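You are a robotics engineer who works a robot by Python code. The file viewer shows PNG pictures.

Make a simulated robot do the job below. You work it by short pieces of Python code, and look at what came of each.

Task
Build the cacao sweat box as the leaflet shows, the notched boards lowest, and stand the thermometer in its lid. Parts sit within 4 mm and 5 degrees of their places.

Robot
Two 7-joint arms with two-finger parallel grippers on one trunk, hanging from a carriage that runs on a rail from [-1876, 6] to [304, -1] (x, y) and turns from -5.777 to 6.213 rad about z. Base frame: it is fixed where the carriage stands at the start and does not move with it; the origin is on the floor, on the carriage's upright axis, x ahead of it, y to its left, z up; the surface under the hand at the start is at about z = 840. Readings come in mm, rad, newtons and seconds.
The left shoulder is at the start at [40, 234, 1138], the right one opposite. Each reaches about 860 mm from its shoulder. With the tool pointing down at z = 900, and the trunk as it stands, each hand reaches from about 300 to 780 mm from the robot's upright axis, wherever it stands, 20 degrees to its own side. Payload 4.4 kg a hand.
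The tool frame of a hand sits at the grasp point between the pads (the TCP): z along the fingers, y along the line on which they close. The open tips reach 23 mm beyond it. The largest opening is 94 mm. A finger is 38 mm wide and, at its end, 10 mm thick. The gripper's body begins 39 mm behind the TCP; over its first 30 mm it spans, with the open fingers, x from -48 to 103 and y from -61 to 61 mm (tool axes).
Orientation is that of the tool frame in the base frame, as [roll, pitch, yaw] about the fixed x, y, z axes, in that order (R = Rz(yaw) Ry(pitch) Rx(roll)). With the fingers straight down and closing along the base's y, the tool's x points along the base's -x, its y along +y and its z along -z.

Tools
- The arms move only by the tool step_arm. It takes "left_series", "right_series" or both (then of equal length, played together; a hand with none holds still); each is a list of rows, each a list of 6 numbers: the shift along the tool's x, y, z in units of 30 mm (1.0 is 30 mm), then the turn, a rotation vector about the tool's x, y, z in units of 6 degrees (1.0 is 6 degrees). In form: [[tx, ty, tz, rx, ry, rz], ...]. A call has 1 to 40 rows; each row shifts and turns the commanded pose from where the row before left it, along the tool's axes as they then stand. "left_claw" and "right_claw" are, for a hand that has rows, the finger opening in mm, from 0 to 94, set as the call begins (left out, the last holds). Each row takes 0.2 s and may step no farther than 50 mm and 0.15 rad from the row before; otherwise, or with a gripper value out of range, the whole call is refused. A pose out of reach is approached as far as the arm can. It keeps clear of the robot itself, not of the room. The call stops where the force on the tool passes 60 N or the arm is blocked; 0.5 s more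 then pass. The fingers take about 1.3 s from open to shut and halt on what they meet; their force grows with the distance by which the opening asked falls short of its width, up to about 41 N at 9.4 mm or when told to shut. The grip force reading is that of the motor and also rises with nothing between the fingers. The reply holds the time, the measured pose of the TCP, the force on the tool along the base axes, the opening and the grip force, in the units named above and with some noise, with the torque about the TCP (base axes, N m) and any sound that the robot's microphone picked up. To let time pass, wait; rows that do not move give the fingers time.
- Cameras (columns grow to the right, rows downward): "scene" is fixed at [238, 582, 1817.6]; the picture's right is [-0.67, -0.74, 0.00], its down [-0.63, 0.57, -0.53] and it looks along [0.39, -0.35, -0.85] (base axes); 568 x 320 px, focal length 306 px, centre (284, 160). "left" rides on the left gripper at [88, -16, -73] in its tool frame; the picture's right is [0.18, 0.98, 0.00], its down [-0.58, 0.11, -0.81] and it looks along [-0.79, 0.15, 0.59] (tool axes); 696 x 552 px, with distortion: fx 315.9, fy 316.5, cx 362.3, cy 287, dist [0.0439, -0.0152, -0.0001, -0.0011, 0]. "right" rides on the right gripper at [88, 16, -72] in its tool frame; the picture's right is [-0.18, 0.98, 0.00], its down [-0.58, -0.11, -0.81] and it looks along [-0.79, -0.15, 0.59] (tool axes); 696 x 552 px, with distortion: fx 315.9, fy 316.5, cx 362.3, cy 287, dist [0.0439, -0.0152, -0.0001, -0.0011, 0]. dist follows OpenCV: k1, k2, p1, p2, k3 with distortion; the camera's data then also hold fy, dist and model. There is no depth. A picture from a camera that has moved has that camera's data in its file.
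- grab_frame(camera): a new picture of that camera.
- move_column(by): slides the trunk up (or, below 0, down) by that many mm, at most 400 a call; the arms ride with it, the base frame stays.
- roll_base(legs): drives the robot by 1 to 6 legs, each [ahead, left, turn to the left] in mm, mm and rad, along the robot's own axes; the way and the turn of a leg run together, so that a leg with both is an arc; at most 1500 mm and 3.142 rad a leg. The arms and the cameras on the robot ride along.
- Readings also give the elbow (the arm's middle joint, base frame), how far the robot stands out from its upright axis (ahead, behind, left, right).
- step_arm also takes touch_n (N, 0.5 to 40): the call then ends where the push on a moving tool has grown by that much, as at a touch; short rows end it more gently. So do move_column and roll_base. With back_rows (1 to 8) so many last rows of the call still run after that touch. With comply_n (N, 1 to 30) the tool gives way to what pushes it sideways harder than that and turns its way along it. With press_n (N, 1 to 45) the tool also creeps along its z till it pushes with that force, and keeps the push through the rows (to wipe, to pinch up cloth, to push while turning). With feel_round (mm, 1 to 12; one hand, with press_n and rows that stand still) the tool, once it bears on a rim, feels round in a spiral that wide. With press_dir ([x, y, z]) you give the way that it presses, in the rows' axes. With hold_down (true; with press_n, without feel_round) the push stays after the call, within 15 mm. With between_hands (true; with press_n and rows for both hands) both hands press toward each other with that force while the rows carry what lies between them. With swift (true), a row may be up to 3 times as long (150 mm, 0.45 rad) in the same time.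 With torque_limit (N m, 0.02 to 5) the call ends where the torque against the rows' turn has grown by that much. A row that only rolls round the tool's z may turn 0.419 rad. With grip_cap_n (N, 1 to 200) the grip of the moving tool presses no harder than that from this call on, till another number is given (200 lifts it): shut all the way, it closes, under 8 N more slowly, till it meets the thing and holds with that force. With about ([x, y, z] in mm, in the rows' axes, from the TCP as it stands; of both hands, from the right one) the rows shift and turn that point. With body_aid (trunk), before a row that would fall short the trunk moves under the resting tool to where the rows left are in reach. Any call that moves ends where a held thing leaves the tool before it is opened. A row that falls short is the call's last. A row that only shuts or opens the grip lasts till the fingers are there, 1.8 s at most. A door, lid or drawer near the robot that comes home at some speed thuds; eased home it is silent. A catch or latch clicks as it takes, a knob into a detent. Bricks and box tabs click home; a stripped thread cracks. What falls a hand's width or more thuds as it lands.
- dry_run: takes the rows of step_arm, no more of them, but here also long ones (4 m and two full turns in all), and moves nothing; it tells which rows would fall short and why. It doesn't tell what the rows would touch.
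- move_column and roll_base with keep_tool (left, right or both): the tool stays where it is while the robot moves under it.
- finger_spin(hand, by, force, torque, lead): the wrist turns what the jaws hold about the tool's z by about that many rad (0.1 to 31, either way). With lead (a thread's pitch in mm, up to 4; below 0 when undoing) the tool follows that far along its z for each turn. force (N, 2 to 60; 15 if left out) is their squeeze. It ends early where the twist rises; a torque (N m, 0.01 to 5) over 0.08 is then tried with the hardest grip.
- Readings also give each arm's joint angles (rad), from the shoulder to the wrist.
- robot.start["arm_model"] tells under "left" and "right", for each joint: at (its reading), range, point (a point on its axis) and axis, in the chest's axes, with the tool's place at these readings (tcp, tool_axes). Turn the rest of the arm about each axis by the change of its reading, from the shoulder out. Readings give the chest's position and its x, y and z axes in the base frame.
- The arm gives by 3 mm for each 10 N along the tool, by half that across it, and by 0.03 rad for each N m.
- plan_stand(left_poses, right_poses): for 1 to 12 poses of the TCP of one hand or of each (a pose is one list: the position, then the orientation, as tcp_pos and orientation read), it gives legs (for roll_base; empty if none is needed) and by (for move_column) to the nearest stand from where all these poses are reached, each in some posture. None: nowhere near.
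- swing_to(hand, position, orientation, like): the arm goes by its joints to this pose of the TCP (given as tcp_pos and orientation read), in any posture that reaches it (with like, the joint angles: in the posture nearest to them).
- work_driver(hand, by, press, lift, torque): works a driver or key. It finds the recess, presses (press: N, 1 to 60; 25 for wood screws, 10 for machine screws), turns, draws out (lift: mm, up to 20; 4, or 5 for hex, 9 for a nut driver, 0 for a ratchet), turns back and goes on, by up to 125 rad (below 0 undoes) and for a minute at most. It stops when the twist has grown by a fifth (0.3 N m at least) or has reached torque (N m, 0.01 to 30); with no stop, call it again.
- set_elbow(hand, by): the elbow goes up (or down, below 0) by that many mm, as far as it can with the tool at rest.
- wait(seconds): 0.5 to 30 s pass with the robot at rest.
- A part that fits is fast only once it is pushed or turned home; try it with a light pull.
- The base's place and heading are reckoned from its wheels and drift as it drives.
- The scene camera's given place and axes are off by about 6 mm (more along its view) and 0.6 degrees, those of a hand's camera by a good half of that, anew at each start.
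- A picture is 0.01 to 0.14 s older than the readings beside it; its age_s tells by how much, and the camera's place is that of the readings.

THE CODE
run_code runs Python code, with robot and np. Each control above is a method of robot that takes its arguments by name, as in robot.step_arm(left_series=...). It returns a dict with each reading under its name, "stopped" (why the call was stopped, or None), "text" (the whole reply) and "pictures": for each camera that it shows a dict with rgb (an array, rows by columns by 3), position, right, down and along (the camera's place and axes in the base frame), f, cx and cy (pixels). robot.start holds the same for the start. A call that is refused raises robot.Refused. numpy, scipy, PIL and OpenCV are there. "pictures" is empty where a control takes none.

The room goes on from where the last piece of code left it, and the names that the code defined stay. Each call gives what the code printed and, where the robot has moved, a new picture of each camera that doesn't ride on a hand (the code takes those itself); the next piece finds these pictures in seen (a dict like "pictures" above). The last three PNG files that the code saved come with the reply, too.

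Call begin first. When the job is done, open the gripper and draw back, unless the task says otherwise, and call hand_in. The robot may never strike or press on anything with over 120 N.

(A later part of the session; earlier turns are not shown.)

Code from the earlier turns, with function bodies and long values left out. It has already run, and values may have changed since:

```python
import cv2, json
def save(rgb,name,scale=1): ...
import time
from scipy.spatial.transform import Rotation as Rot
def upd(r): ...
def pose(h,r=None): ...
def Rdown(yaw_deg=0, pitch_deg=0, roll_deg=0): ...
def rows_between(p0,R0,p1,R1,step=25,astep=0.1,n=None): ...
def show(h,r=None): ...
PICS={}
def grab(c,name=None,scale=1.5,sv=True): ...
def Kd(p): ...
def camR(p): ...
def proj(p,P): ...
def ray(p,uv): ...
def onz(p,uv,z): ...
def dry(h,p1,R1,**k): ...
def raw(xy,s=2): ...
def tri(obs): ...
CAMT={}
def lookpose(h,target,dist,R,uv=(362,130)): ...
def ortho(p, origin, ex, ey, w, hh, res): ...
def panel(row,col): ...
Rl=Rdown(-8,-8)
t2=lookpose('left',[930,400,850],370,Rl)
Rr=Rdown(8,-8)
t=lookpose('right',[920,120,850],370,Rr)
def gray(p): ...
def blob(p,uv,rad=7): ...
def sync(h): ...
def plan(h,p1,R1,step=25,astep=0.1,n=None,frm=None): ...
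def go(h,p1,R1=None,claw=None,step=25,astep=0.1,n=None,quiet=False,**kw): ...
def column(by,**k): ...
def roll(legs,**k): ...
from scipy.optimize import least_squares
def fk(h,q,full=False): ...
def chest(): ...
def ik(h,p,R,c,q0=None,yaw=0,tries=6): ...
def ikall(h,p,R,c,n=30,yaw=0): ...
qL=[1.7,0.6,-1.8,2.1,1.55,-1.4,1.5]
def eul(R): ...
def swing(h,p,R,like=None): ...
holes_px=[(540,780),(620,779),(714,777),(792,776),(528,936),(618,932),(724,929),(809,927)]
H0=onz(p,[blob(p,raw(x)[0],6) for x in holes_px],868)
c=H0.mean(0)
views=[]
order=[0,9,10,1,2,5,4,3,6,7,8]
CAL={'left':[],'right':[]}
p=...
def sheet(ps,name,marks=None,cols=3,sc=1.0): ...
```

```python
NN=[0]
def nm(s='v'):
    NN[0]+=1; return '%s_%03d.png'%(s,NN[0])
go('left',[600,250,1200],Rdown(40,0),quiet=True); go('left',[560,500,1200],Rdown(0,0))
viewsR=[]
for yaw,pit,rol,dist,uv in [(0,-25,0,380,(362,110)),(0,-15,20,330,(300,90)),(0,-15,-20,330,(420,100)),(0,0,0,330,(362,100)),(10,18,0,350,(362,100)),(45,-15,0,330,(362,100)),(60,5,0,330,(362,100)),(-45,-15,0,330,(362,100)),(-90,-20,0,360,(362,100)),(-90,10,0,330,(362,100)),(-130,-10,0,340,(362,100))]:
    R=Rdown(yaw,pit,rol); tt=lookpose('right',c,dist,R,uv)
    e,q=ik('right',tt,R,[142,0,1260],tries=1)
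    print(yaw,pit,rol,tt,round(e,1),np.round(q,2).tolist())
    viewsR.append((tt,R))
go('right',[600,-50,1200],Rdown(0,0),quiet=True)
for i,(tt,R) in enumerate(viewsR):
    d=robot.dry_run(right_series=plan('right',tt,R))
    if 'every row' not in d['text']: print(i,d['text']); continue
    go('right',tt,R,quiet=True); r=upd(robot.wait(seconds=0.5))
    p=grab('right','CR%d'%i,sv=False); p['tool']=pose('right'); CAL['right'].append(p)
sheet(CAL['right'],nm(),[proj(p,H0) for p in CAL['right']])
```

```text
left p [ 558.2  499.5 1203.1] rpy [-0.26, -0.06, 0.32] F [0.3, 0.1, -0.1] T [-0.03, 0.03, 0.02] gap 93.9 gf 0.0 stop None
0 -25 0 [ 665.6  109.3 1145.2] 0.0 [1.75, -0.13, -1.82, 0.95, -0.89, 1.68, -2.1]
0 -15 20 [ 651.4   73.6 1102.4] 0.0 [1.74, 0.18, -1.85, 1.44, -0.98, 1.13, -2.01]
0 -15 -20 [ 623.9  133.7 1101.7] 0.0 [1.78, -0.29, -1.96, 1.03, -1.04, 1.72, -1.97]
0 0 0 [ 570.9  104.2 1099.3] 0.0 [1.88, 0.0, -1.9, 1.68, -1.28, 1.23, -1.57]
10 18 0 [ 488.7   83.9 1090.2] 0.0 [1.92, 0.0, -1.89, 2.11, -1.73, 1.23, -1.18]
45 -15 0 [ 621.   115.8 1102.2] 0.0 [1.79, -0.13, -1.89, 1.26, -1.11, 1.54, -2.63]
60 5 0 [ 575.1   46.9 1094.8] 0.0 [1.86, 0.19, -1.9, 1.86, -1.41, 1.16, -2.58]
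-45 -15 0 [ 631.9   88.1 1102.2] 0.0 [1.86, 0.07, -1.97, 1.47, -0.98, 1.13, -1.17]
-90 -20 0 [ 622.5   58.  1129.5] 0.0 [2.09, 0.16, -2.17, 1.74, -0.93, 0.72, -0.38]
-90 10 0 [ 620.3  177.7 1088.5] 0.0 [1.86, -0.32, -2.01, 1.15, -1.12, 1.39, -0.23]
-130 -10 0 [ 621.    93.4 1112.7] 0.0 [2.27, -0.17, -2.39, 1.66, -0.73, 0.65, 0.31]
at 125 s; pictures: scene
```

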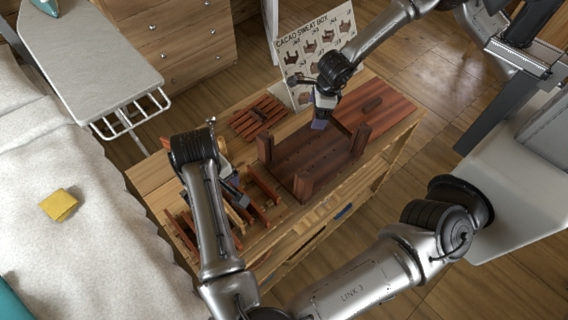

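```python
def findhole(p,uv,rad=12):
    # holes are dark and grey: use red channel
    g=cv2.GaussianBlur(np.asarray(p['rgb'])[...,0].astype(np.float32),(0,0),0.7)
    dog=cv2.GaussianBlur(g,(0,0),8)-cv2.GaussianBlur(g,(0,0),2.2)
    iu,iv=int(round(uv[0])),int(round(uv[1]))
    if iu<8 or iv<5 or iu>687 or iv>300: return np.array([np.nan,np.nan])
    v0,u0=max(iv-rad,0),max(iu-rad,0)
    w=dog[v0:iv+rad+1,u0:iu+rad+1]; a,b=np.unravel_index(w.argmax(),w.shape); u,v=u0+b,v0+a
    for it in range(3):
        iu,iv=int(round(u)),int(round(v)); R_=8
        if iu-R_<0 or iv-R_<0 or iu+R_>695: return np.array([np.nan,np.nan])
        w=g[iv-R_:iv+R_+1,iu-R_:iu+R_+1]; yy,xx=np.mgrid[-R_:R_+1,-R_:R_+1]
        ring=np.maximum(abs(xx),abs(yy))>=R_-1
        A=np.c_[np.ones(ring.sum()),xx[ring],yy[ring]]; co=np.linalg.lstsq(A,w[ring],rcond=None)[0]
        d=co[0]+co[1]*xx+co[2]*yy-w; d=np.clip(d/d.max()-0.35,0,0.35)
        u=iu+(d*xx).sum()/d.sum(); v=iv+(d*yy).sum()/d.sum()
    return np.array([u,v])
def corr(p,d):
    q=dict(p); C=camR(p); Cn=Rot.from_rotvec(d[3:6]).as_matrix()@C
    q['position']=np.array(p['position'])+C.T@d[:3]; q['right'],q['down'],q['along']=Cn; return q
def bundle(H,dl,dr):
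    obs=[]
    for h,d in (('left',dl),('right',dr)):
        for p in CAL[h]:
            uv=np.array([findhole(p,x,10) for x in proj(corr(p,d),H)]); obs.append((h,p,uv))
    nv=len(obs)
    def unpack(x): return x[:24].reshape(8,3),{'left':x[24:30]*[1,1,1,1e-3,1e-3,1e-3],'right':x[30:36]*[1,1,1,1e-3,1e-3,1e-3]},x[36:39],x[39:].reshape(nv,6)
    def f(x):
        H,D,off,E=unpack(x); out=[]
        for k,(h,p,uv) in enumerate(obs):
            e=proj(corr(corr(p,D[h]),E[k]*[1,1,1,1e-3,1e-3,1e-3]),H+(off if h=='right' else 0))-uv
            out.append(e[np.isfinite(e)]/0.3)
        return np.r_[np.concatenate(out),x[24:27]/3,x[27:30]/6,x[30:33]/3,x[33:36]/6,off/1.5,(E/[.5,.5,.5,1.2,1.2,1.2]).ravel()]
    x0=np.r_[H.ravel(),dl*[1,1,1,1e3,1e3,1e3],dr*[1,1,1,1e3,1e3,1e3],np.zeros(3+6*nv)]
    s=least_squares(f,x0,loss='soft_l1',max_nfev=25)
    H,D,off,E=unpack(s.x)
    cov=np.linalg.inv(s.jac.T@s.jac); sd=np.sqrt(np.diag(cov))
    print('H',H); print('D',s.x[24:30],s.x[30:36],'sd',sd[24:36],'off',off); print('E rms',E.std(0),'res',np.median(abs(s.fun[:250]))*0.3)
    return H,D,off,obs
t0=time.time()
H1,D,off,obs=bundle(H0+[0,0,5],np.zeros(6),np.zeros(6))
H1,D,off,obs=bundle(H1,D['left'],D['right']); print(time.time()-t0)
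for h,p,uv in obs: print(h,np.nanmean(proj(corr(p,D[h]),H1+(off if h=='right' else 0))-uv,0),np.nanstd(proj(corr(p,D[h]),H1)-uv,0),np.isfinite(uv[:,0]).sum())
```

```text
H [[653.8 178.  876.3]
 [653.5 128.  876.4]
 [653.2  68.1 876.4]
 [653.   18.1 876.4]
 [574.1 178.3 876.5]
 [573.8 128.4 876.4]
 [573.6  68.5 876.3]
 [573.4  18.7 876.4]]
D [ 0.5  2.5 -2.3  4.4 -5.1  0.9] [ 1.1  3.5 -3.6 -0.6  1.3 -1.1] sd [0.8 1.2 1.6 2.1 3.  2.5 0.8 1.2 1.7 2.  2.9 2.5] off [ 1.2 -0.2 -0.3]
E rms [0.4 0.3 0.4 0.6 0.5 0.4] res 0.05919786348344047
H [[653.8 178.  876.3]
 [653.5 128.  876.4]
 [653.2  68.1 876.4]
 [653.   18.1 876.4]
 [574.1 178.3 876.5]
 [573.8 128.4 876.4]
 [573.6  68.5 876.3]
 [573.4  18.7 876.4]]
D [ 0.5  2.5 -2.3  4.4 -5.1  0.9] [ 1.1  3.5 -3.6 -0.6  1.3 -1.1] sd [0.8 1.2 1.6 2.1 3.  2.5 0.8 1.2 1.7 2.  2.9 2.5] off [ 1.2 -0.2 -0.3]
E rms [0.4 0.3 0.4 0.6 0.5 0.4] res 0.05919622142635461
26.923340797424316
left [ 0.7 -0.8] [0.1 0.1] 8
left [-0.6 -0.8] [0.7 1.2] 8
left [-0.2  0.3] [0.4 0.2] 7
left [-0.1  0.2] [0.1 0.2] 8
left [-0.  -1.4] [0.2 0.1] 8
left [0.  0.3] [0.1 0.1] 6
left [ 0.6 -0.1] [0.1 0.1] 6
left [-0.2 -0. ] [0.1 0.2] 7
left [-2.   1.2] [0.3 0.3] 7
left [0.1 0.2] [0.1 0.1] 6
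left [0.2 0.1] [0. 0.] 6
right [-0.4 -1.1] [0.2 0.4] 8
right [-1.5 -0.8] [1. 1.] 7
right [ 0.7 -0.2] [0.8 1.3] 8
right [-0.1  0.8] [0.1 0.1] 8
right [ 0.6 -0.7] [0.3 0.3] 8
right [0.8 0.2] [0.2 0.2] 7
right [-0.9  0.1] [0.1 0.2] 7
right [ 0.1 -0.4] [0.2 0.4] 7
right [0.  0.5] [0.2 0.1] 6
right [0.3 0.2] [0.1 0.1] 6
right [-0.3  0.2] [0.2 0.2] 7
at 125 s; pictures: none, as the robot has not moved
```

```python
def grab(c,name=None,scale=2,sv=True,settle=False):
    r=robot.grab_frame(camera=c); p=r['pictures'][c]
    if c!='scene':
        p=corr(p,D[c]); p['hand']=c
        p['tool']=pose(c)
    if name:
        PICS[name]=p
        if sv:
            rgb=p['rgb'] if c=='scene' else p['rgb'][::-1,::-1]
            save(rgb,nm(name),scale)
    return p
BC=np.array([613.5,98.3,876.4]); BYAW=-0.28
def B(x,y,z=0):
    return BC+Rot.from_euler('z',BYAW,degrees=True).apply([x,y,z])
go('right',[620,90,1150],Rdown(0,-10),quiet=True)
ims=[]
for sx,sy in [(1,-1),(1,1),(-1,1),(-1,-1)]:
    R=Rdown(8,-22); tt=lookpose('right',B(92*sx,128*sy,128),200,R,(362,110))
    d=robot.dry_run(right_series=plan('right',tt,R))
    if 'every row' not in d['text']: print(d['text']); continue
    go('right',tt,R); upd(robot.wait(seconds=0.5))
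    p=grab('right','P%d%d'%(sx,sy),sv=False); ims.append(p['rgb'][:300,150:570][::-1,::-1])
save(np.vstack([np.hstack(ims[:2]),np.hstack(ims[2:4])]),nm(),2) if len(ims)==4 else None
```

```text
right p [ 748.5  -26.7 1105.9] rpy [-0.09, 22.06, 7.94] F [-0.1, 0.5, -0.6] T [0.01, 0.0, 0.01] gap 94.3 gf 0.1 stop None
right hand would fall short: row 5, 6, 7, 8, 9, 10, 11 (row 5: the arm is stretched; short by 13.0 mm and 0.0 rad; no clear posture reaches the last pose from here; with body_aid the robot looks for a place from which the rows are in reach)
right p [ 565.   230.4 1106. ] rpy [-0.26, 21.89, 7.77] F [0.6, 0.2, -0.5] T [-0.02, -0.02, 0.07] gap 94.3 gf 0.0 stop None
right p [ 566.5  -25.3 1106.8] rpy [-0.09, 21.89, 7.94] F [-0.6, -0.5, 0.5] T [-0.01, 0.02, 0.02] gap 94.3 gf 0.0 stop None
at 139 s; pictures: scene
```

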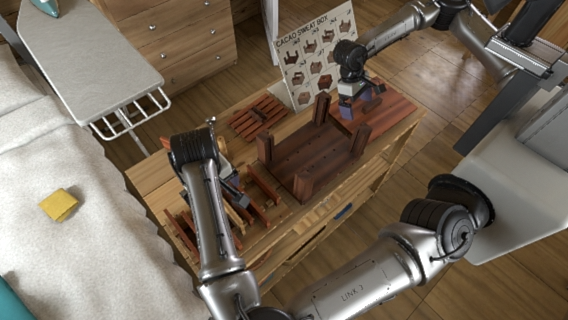

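```python
R=Rdown(-120,0); tt=lookpose('right',B(-92,-128,128),200,R,(362,110)); print(tt)
go('right',tt+[0,0,30],R,quiet=True); go('right',tt,R); upd(robot.wait(seconds=0.5)); p=grab('right','Pin',sv=False); ims.append(p['rgb'][:300,150:570][::-1,::-1])
save(np.vstack([np.hstack(ims[:2]),np.hstack(ims[2:4])]),nm(),2)
```

```text
[ 518.   -32.4 1114.2]
right p [ 518.8  -33.8 1116.1] rpy [0.15, 0.17, -119.9] F [-0.1, -0.8, -0.5] T [0.02, -0.01, 0.0] gap 94.3 gf 0.1 stop None
at 145 s; pictures: scene, v_002.png
```

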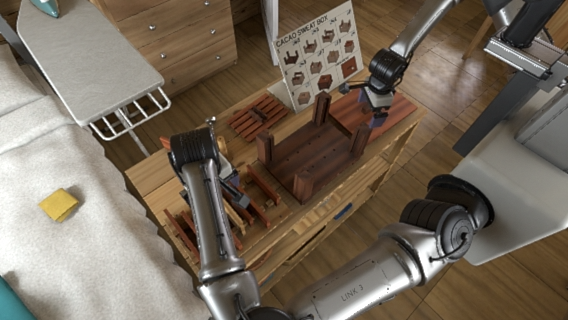

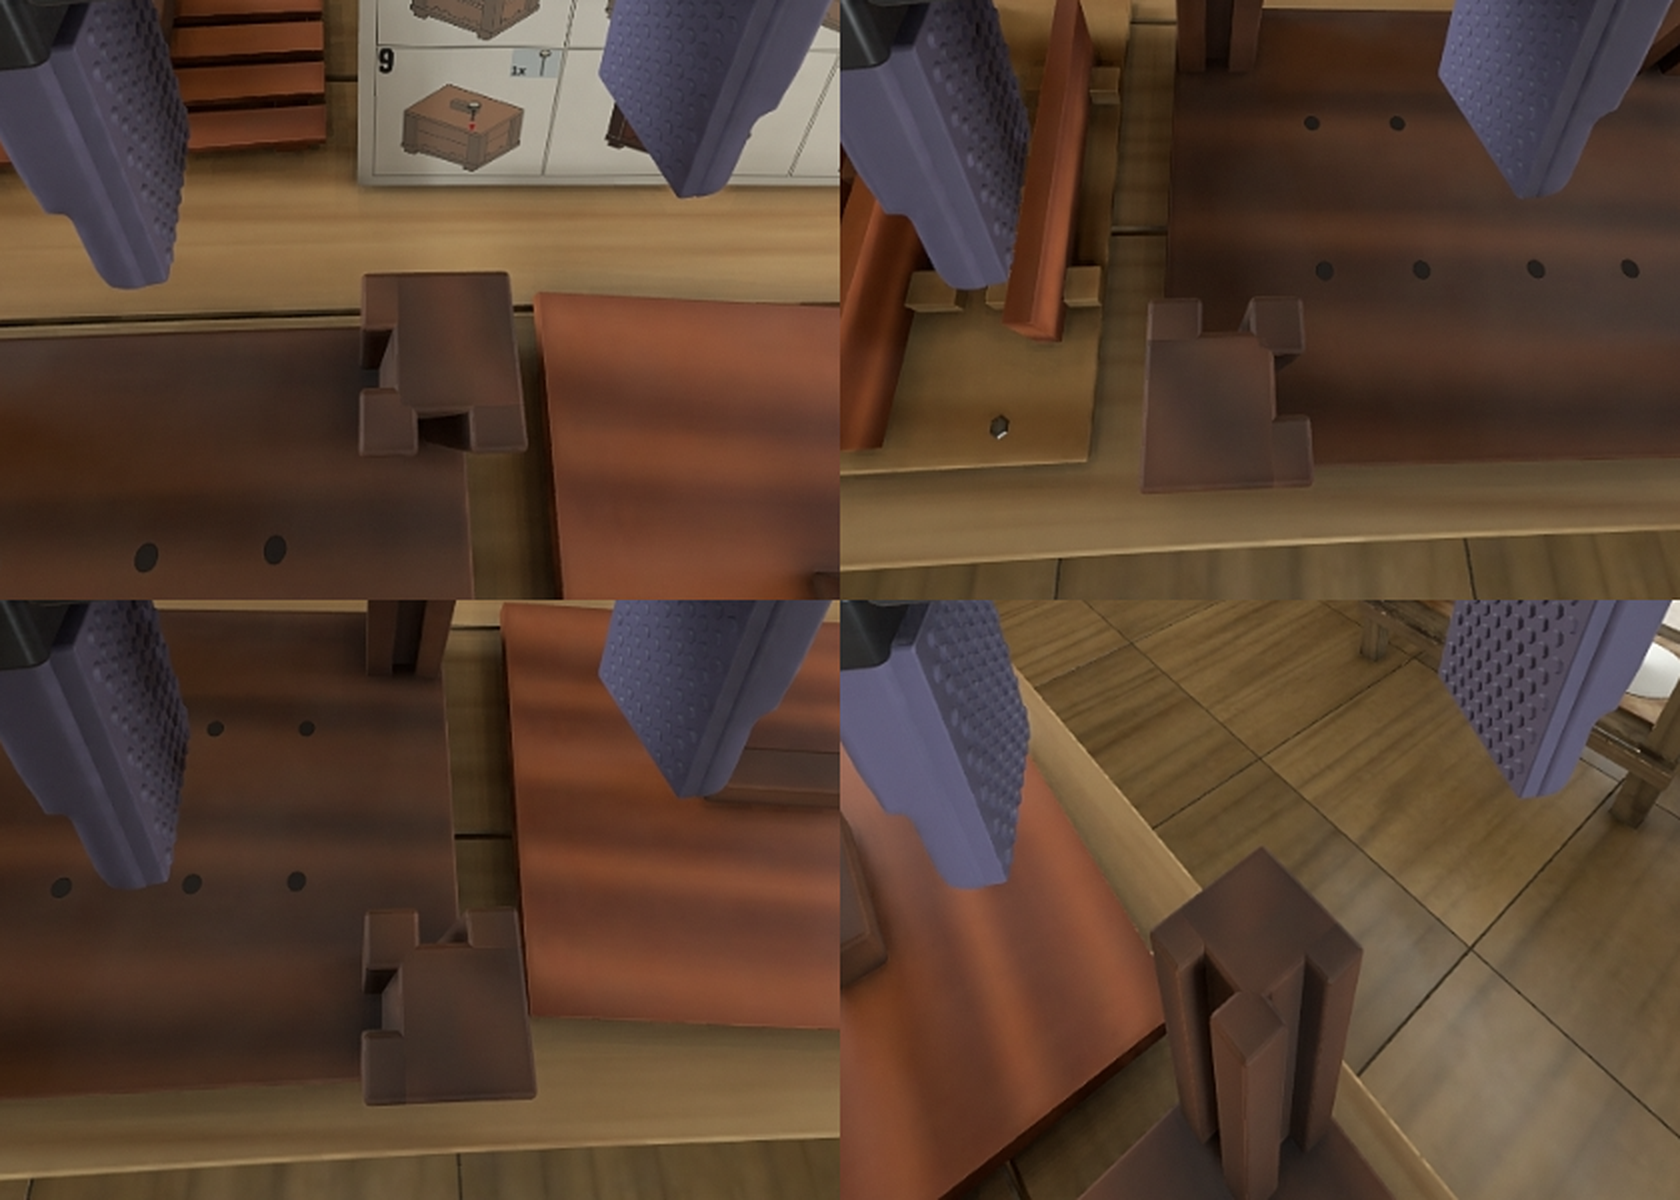

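```python
def rawc(x,y): return np.array([569-((x%840+0.5)/2-0.5),299-((y%600+0.5)/2-0.5)])
def toB(P,h='left'): return Rot.from_euler('z',-BYAW,degrees=True).apply(np.array(P)-BC-(off if h=='right' else 0))
a,b=PICS['P-1-1'],PICS['Pin']
for u,v in [((537,1098),(1262,848)),((517,910),(1150,932)),((364,1104),(1363,950)),((364,911),(1252,1052))]:
    X,e=tri([(a,rawc(*u)),(b,rawc(*v))]); print(X,toB(X,'right'),e)
def topview(p,x0,x1,y0,y1,z,res=8,grid=10,frame='B',gain=1.6):
    # up = +x, left = +y ; box frame or base frame
    o_=off if p.get('hand')=='right' else 0
    if frame=='B':
        o=B(x1,y1,z)+o_; ex=B(0,-1)-B(0,0); ey=B(-1,0)-B(0,0)
    else: o=np.array([x1,y1,z]); ex=[0,-1,0]; ey=[-1,0,0]
    im=ortho(p,o,ex,ey,y1-y0,x1-x0,res)
    im=np.clip(im.astype(float)*gain,0,255).astype(np.uint8)
    if grid:
        for x in np.arange(np.ceil(x0/grid)*grid,x1+.01,grid):
            v=int(round((x1-x)*res)); cv2.putText(im,'%d'%x,(0,v+4),0,0.4,(0,255,255),1)
            for y in np.arange(np.ceil(y0/grid)*grid,y1+.01,grid):
                cv2.drawMarker(im,(int(round((y1-y)*res)),v),(0,255,0),cv2.MARKER_CROSS,5,1)
        for y in np.arange(np.ceil(y0/grid)*grid,y1+.01,grid):
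            cv2.putText(im,'%d'%y,(int(round((y1-y)*res))-12,10),0,0.4,(0,255,255),1)
    return im
```

```text
[ 496.6  -58.3 1011.7] [-117.2 -157.1  135.7] [0.8, 0.8]
[ 539.7  -58.4 1013. ] [ -74.2 -156.9  136.9] [0.6, 0.6]
[ 497.5  -14.6 1014.5] [-116.6 -113.3  138.4] [0.9, 0.9]
[ 539.1  -13.9 1022.8] [ -75.  -112.4  146.8] [0.6, 0.6]
at 145 s; pictures: none, as the robot has not moved
```

```python
ims=[topview(PICS['P-11'],-130,-60,100,170,136,11),topview(PICS['P-1-1'],-130,-60,-170,-100,136,11),topview(PICS['P1-1'],60,130,-170,-100,136,11),topview(PICS['Pin'],-130,-60,-170,-100,136,11)]
save(np.vstack([np.hstack(ims[:2]),np.hstack(ims[2:4])]),nm())
```

```text
at 145 s; pictures: v_003.png
```

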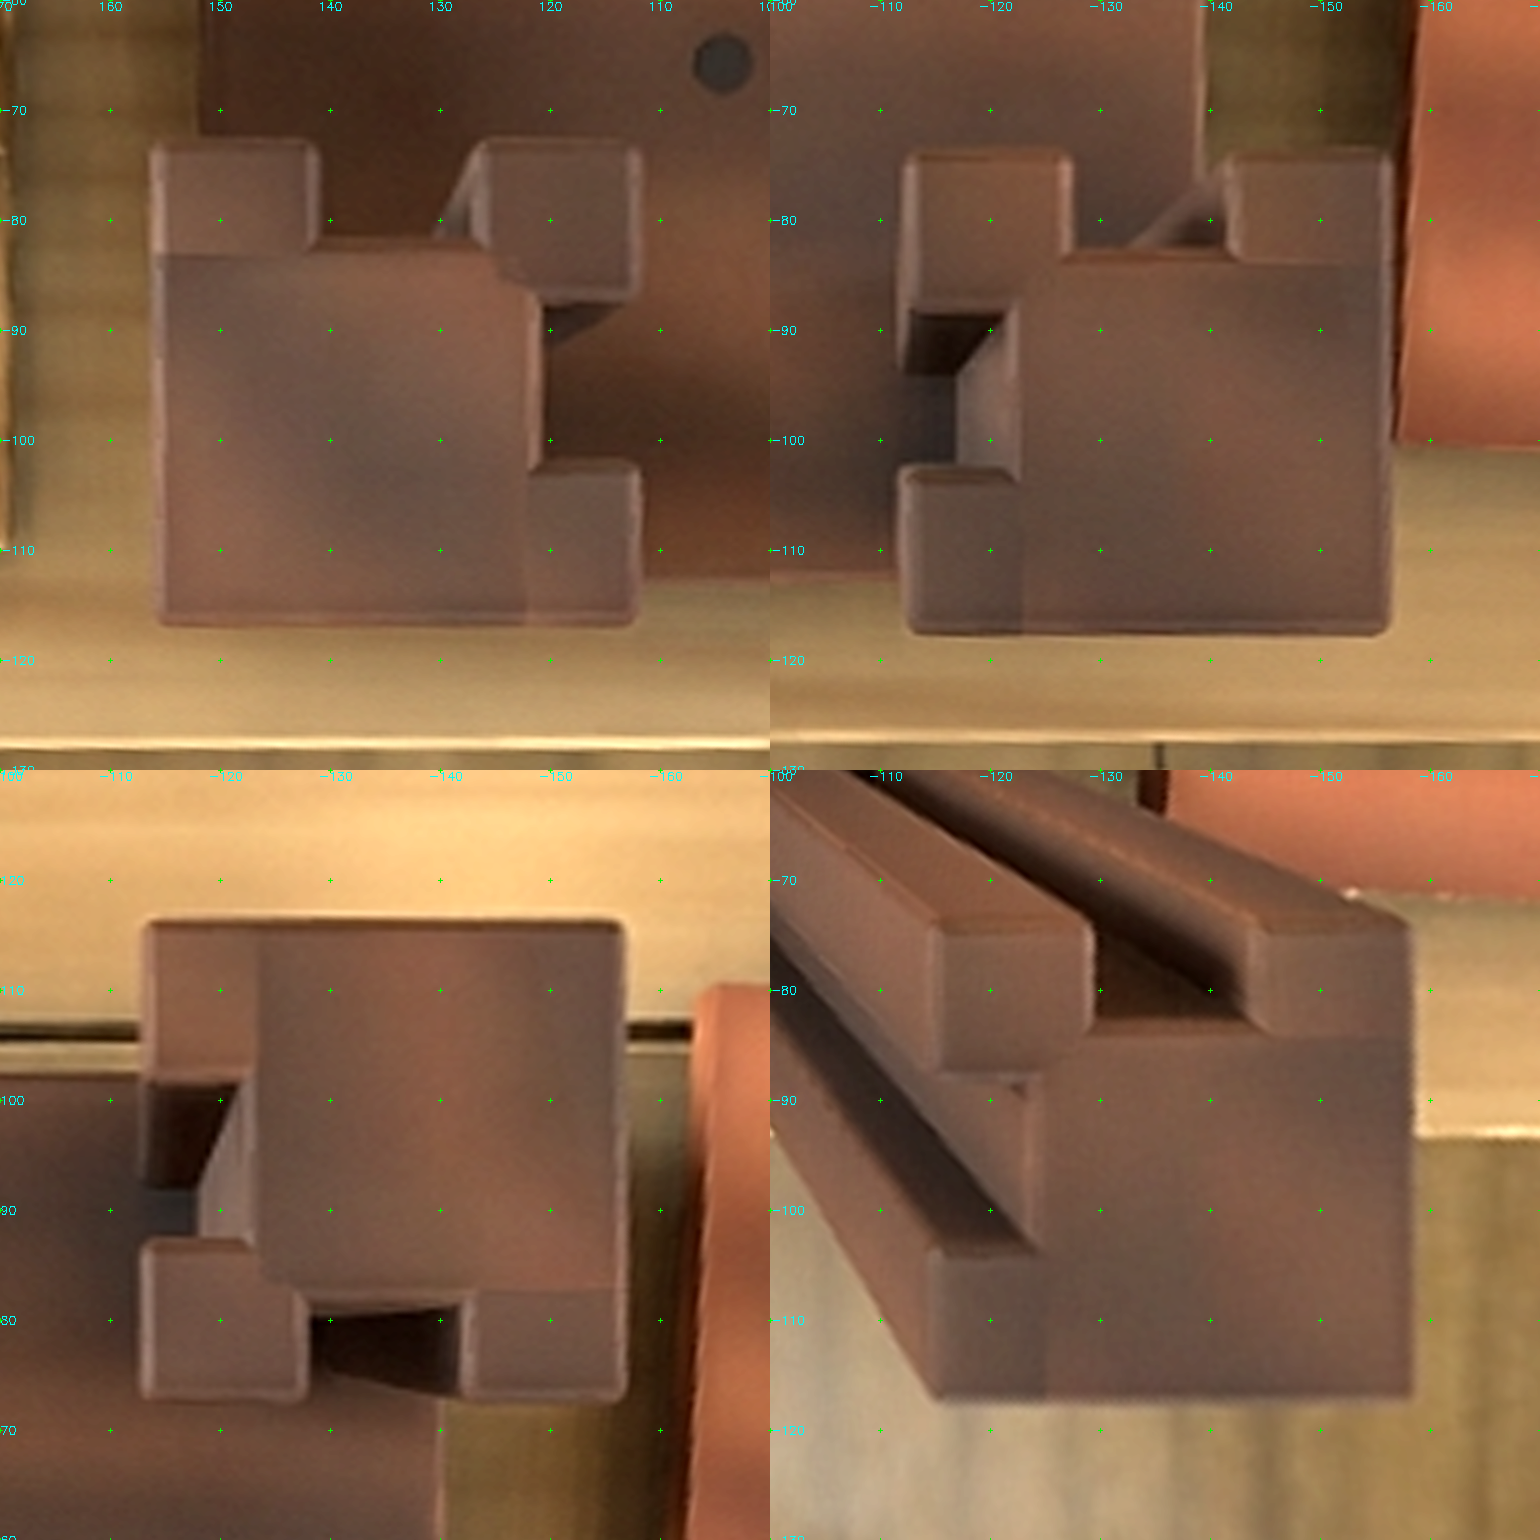

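```python
go('right',[540,-120,1180],Rdown(-60,0),quiet=True); go('right',[560,-300,1200],Rdown(0,0))
Rl=Rdown(-8,-25)
for i,y in enumerate([340,430,520,610]):
    tt=lookpose('left',[625,y,900],290,Rl,(362,110))
    d=robot.dry_run(left_series=plan('left',tt,Rl))
    if 'every row' not in d['text']: print(d['text']); continue
    go('left',tt,Rl); upd(robot.wait(seconds=0.5)); grab('left','K%d'%i,sv=False)
def crop(p,g=0.65,v1=310,u0=0,u1=696):
    im=np.asarray(p['rgb'])[:v1,u0:u1][::-1,::-1].astype(float)/255
    return (im**g*255).astype(np.uint8)
save(np.vstack([crop(PICS['K0']),crop(PICS['K1'])]),nm(),2.2)
save(np.vstack([crop(PICS['K2']),crop(PICS['K3'])]),nm(),2.2)
```

```text
right p [ 558.5 -302.4 1201.9] rpy [0.15, -0.34, -0.21] F [1.3, -0.4, 1.3] T [0.03, 0.03, 0.04] gap 94.3 gf 0.0 stop None
left p [ 675.9  325.9 1085.3] rpy [-0.21, 24.75, -8.11] F [-0.2, 0.9, 0.0] T [-0.01, 0.01, 0.02] gap 93.9 gf 0.0 stop None
left p [ 677.   417.2 1083.2] rpy [-0.44, 24.98, -8.17] F [0.3, 1.0, -0.1] T [0.01, 0.0, -0.01] gap 93.9 gf 0.0 stop None
left p [ 676.5  505.9 1082.3] rpy [-0.44, 24.87, -8.23] F [-0.4, 0.6, -0.2] T [0.02, 0.01, 0.03] gap 93.9 gf 0.2 stop None
left p [ 678.2  598.  1082.4] rpy [-0.32, 24.98, -8.4] F [-0.9, -0.2, -0.5] T [-0.01, -0.01, 0.0] gap 93.9 gf 0.1 stop None
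at 159 s; pictures: scene, v_004.png, v_005.png
```

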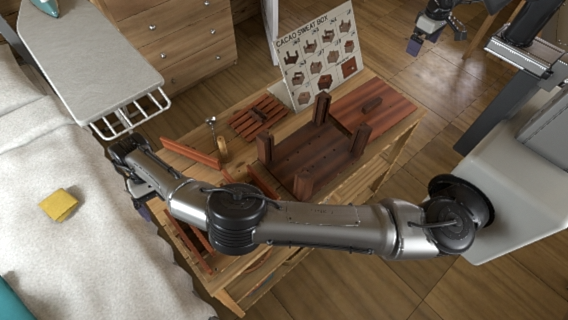

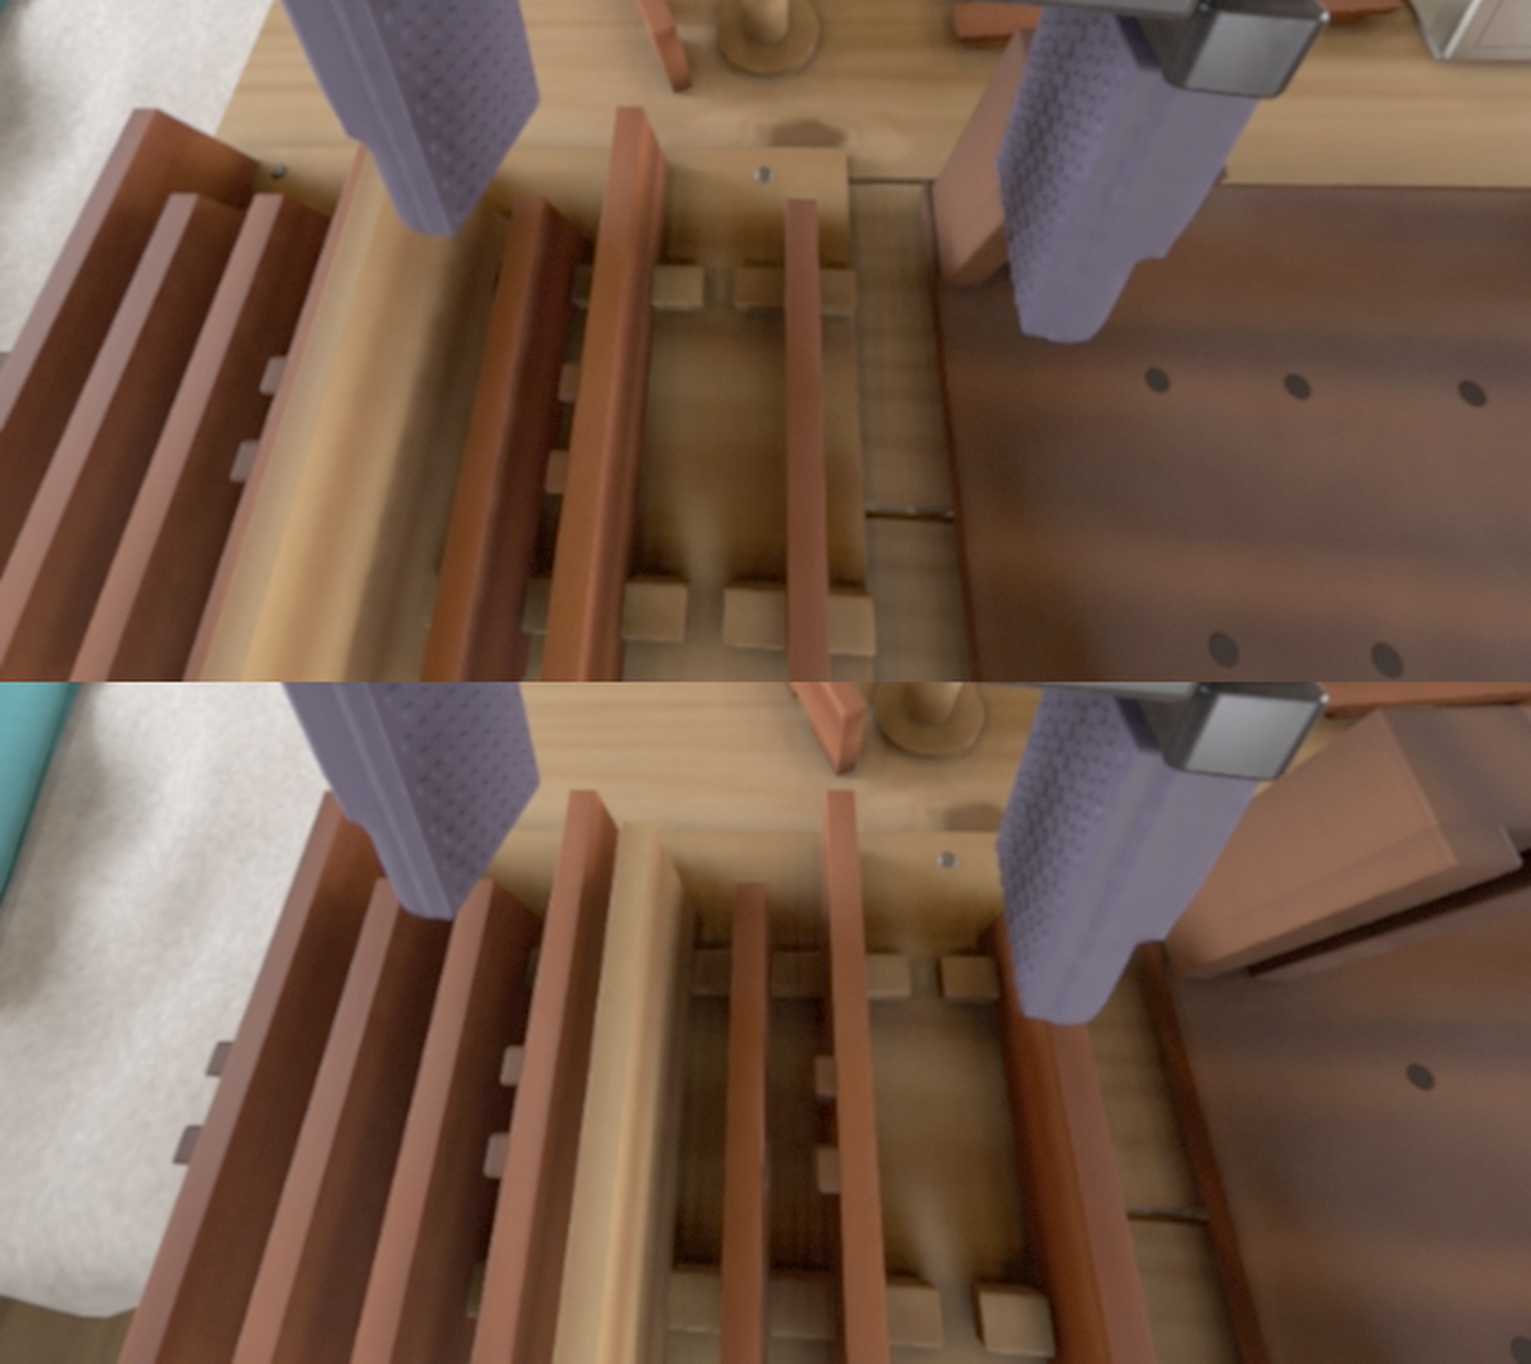

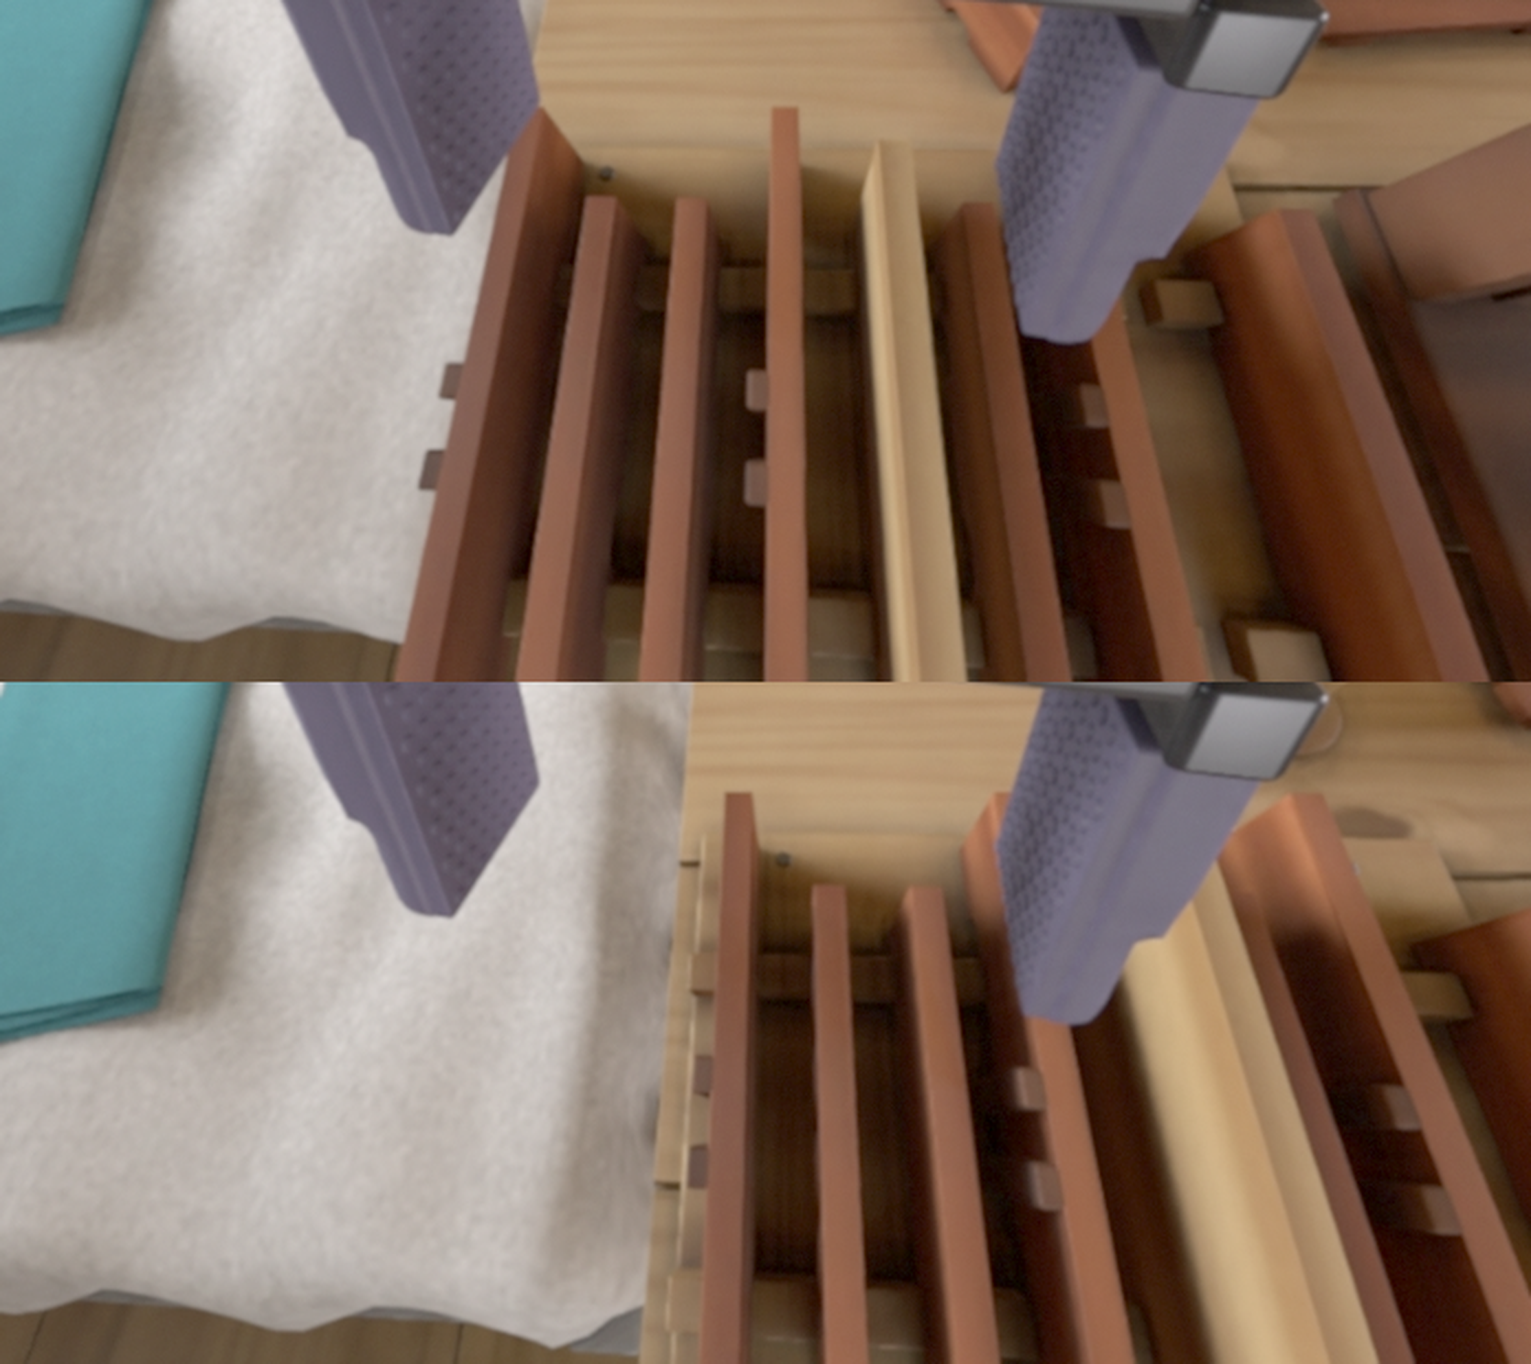

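```python
def rk(x,y): return np.array([695-((x+0.5)/2.2-0.5),309-((y%682+0.5)/2.2-0.5)])
K=[PICS['K%d'%i] for i in range(4)]
for n_,o in {'L1':[(0,630,107),(1,840,790),(3,1307,794)],'S1':[(0,802,199),(2,1297,210)],'L2':[(1,584,790),(2,785,107)],'Dv':[(1,640,824),(2,896,141)],'S2':[(0,533,199),(1,751,883),(2,977,204)],'S3':[(0,268,194),(2,692,198),(3,927,887)],'S4':[(0,184,193),(2,601,197),(3,829,885)],'L3':[(0,147,109),(3,739,793)]}.items():
    print(n_,tri([(K[i],rk(x,y)) for i,x,y in o]))
```

```text
L1 (array([749.5, 388.3, 919.7]), [0.8, 0.8, 0.4])
S1 (array([709. , 313.9, 919.4]), [0.3, 0.3])
L2 (array([749.1, 498.7, 922.8]), [0.2, 0.2])
Dv (array([714.9, 461.8, 969.7]), [0.4, 0.4])
S2 (array([710. , 425.4, 916.5]), [1.1, 0.8, 0.8])
S3 (array([710. , 536.1, 921.5]), [0.5, 0.6, 0.2])
S4 (array([710.5, 573.3, 921. ]), [0.5, 0.7, 0.3])
L3 (array([750. , 610. , 919.3]), [0.4, 0.4])
at 159 s; pictures: none, as the robot has not moved
```

```python
YB={'S1':314,'L1':388,'S2':425,'Dv':462,'L2':499,'S3':536,'S4':573,'L3':610}
Rl=Rdown(-8,-25)
KK={}
for n_,dy in [('L3',38),('S4',38),('S3',38),('L2',45),('S2',-40),('L1',-60),('S1',60)]:
    # camera above the board, offset sideways
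    campos=np.array([615,YB[n_]+dy,1170.]); ct,cR=CAMT['left']; Rl=Rdown(-8,-32)
    tt=campos-Rl@ct
    d=robot.dry_run(left_series=plan('left',tt,Rl))
    if 'every row' not in d['text']: print(n_,d['text']); continue
    go('left',tt,Rl,quiet=True); upd(robot.wait(seconds=0.5)); KK[n_]=(grab('left'),np.sign(dy))
def side(p,y,x0=495,x1=765,z0=840,z1=930,res=3,g=0.55):
    im=ortho(p,[x0,y,z1],[1,0,0],[0,0,-1],x1-x0,z1-z0,res)
    return ((im/255.)**g*255).astype(np.uint8)
ims=[]
for n_,(p,s) in KK.items():
    im=side(p,YB[n_]+5*s); cv2.putText(im,n_,(3,20),0,0.7,(0,255,0),2); ims.append(im)
if len(ims)%2: ims.append(ims[0]*0)
save(np.vstack([np.hstack(ims[i:i+2]) for i in range(0,len(ims),2)]),nm())
```

```text
at 169 s; pictures: scene, v_006.png
```

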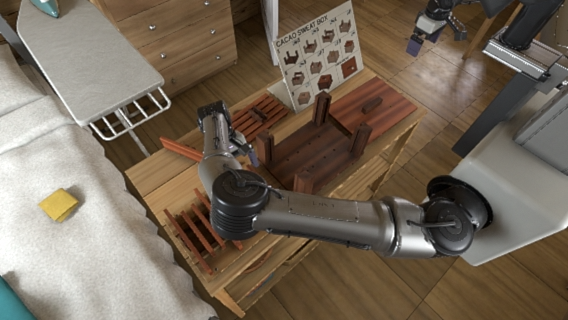

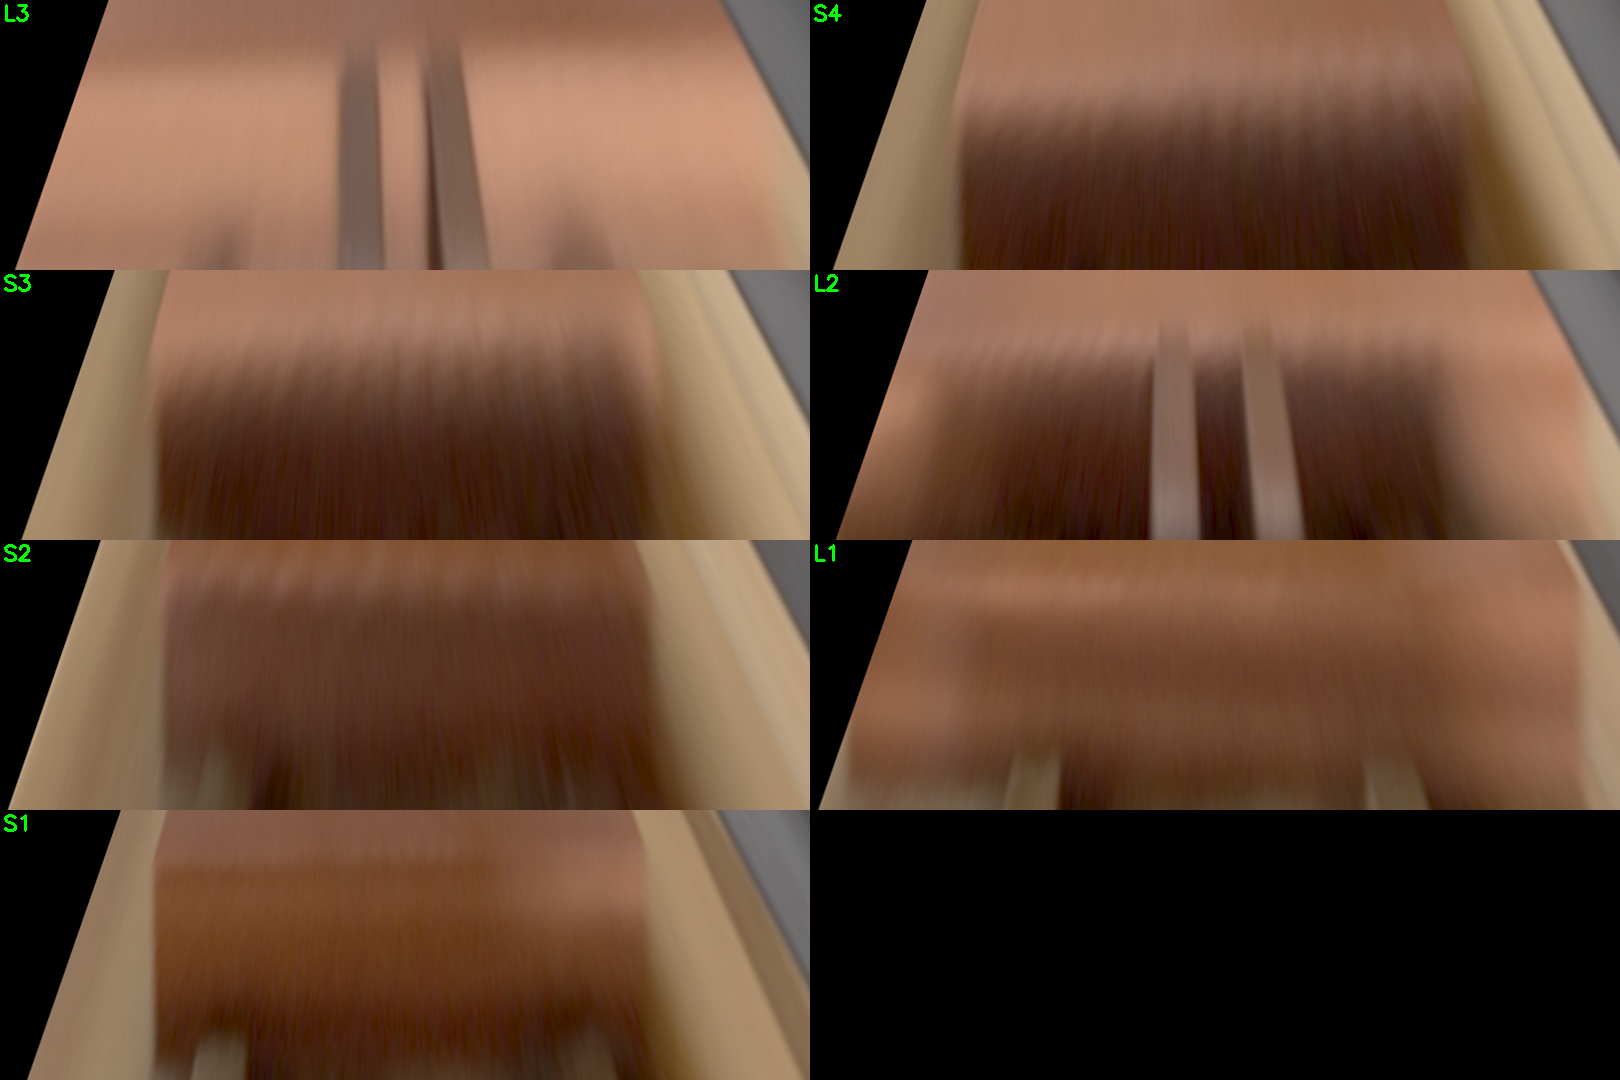

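```python
FV={}
for n_,tg,yaw,pit in [('a',[580,590,870],-35,12),('b',[580,540,870],-25,12),('c',[580,440,870],15,12),('d',[580,530,870],15,12)]:
    R=Rdown(yaw,pit); tt=lookpose('left',tg,260,R,(362,110)); print(tt)
    d=robot.dry_run(left_series=plan('left',tt,R))
    if 'every row' not in d['text']: print(n_,d['text']); continue
    go('left',tt,R,quiet=True); upd(robot.wait(seconds=0.5)); FV[n_]=grab('left')
L=[crop(p,0.55) for p in FV.values()]
save(np.vstack(L[:2]),nm(),2.2); save(np.vstack(L[2:]),nm(),2.2)
```

```text
[ 536.2  615.9 1024.9]
[ 532.4  557.9 1024.9]
[ 532.   423.1 1024.9]
[ 532.   513.1 1024.9]
at 178 s; pictures: scene, v_007.png, v_008.png
```

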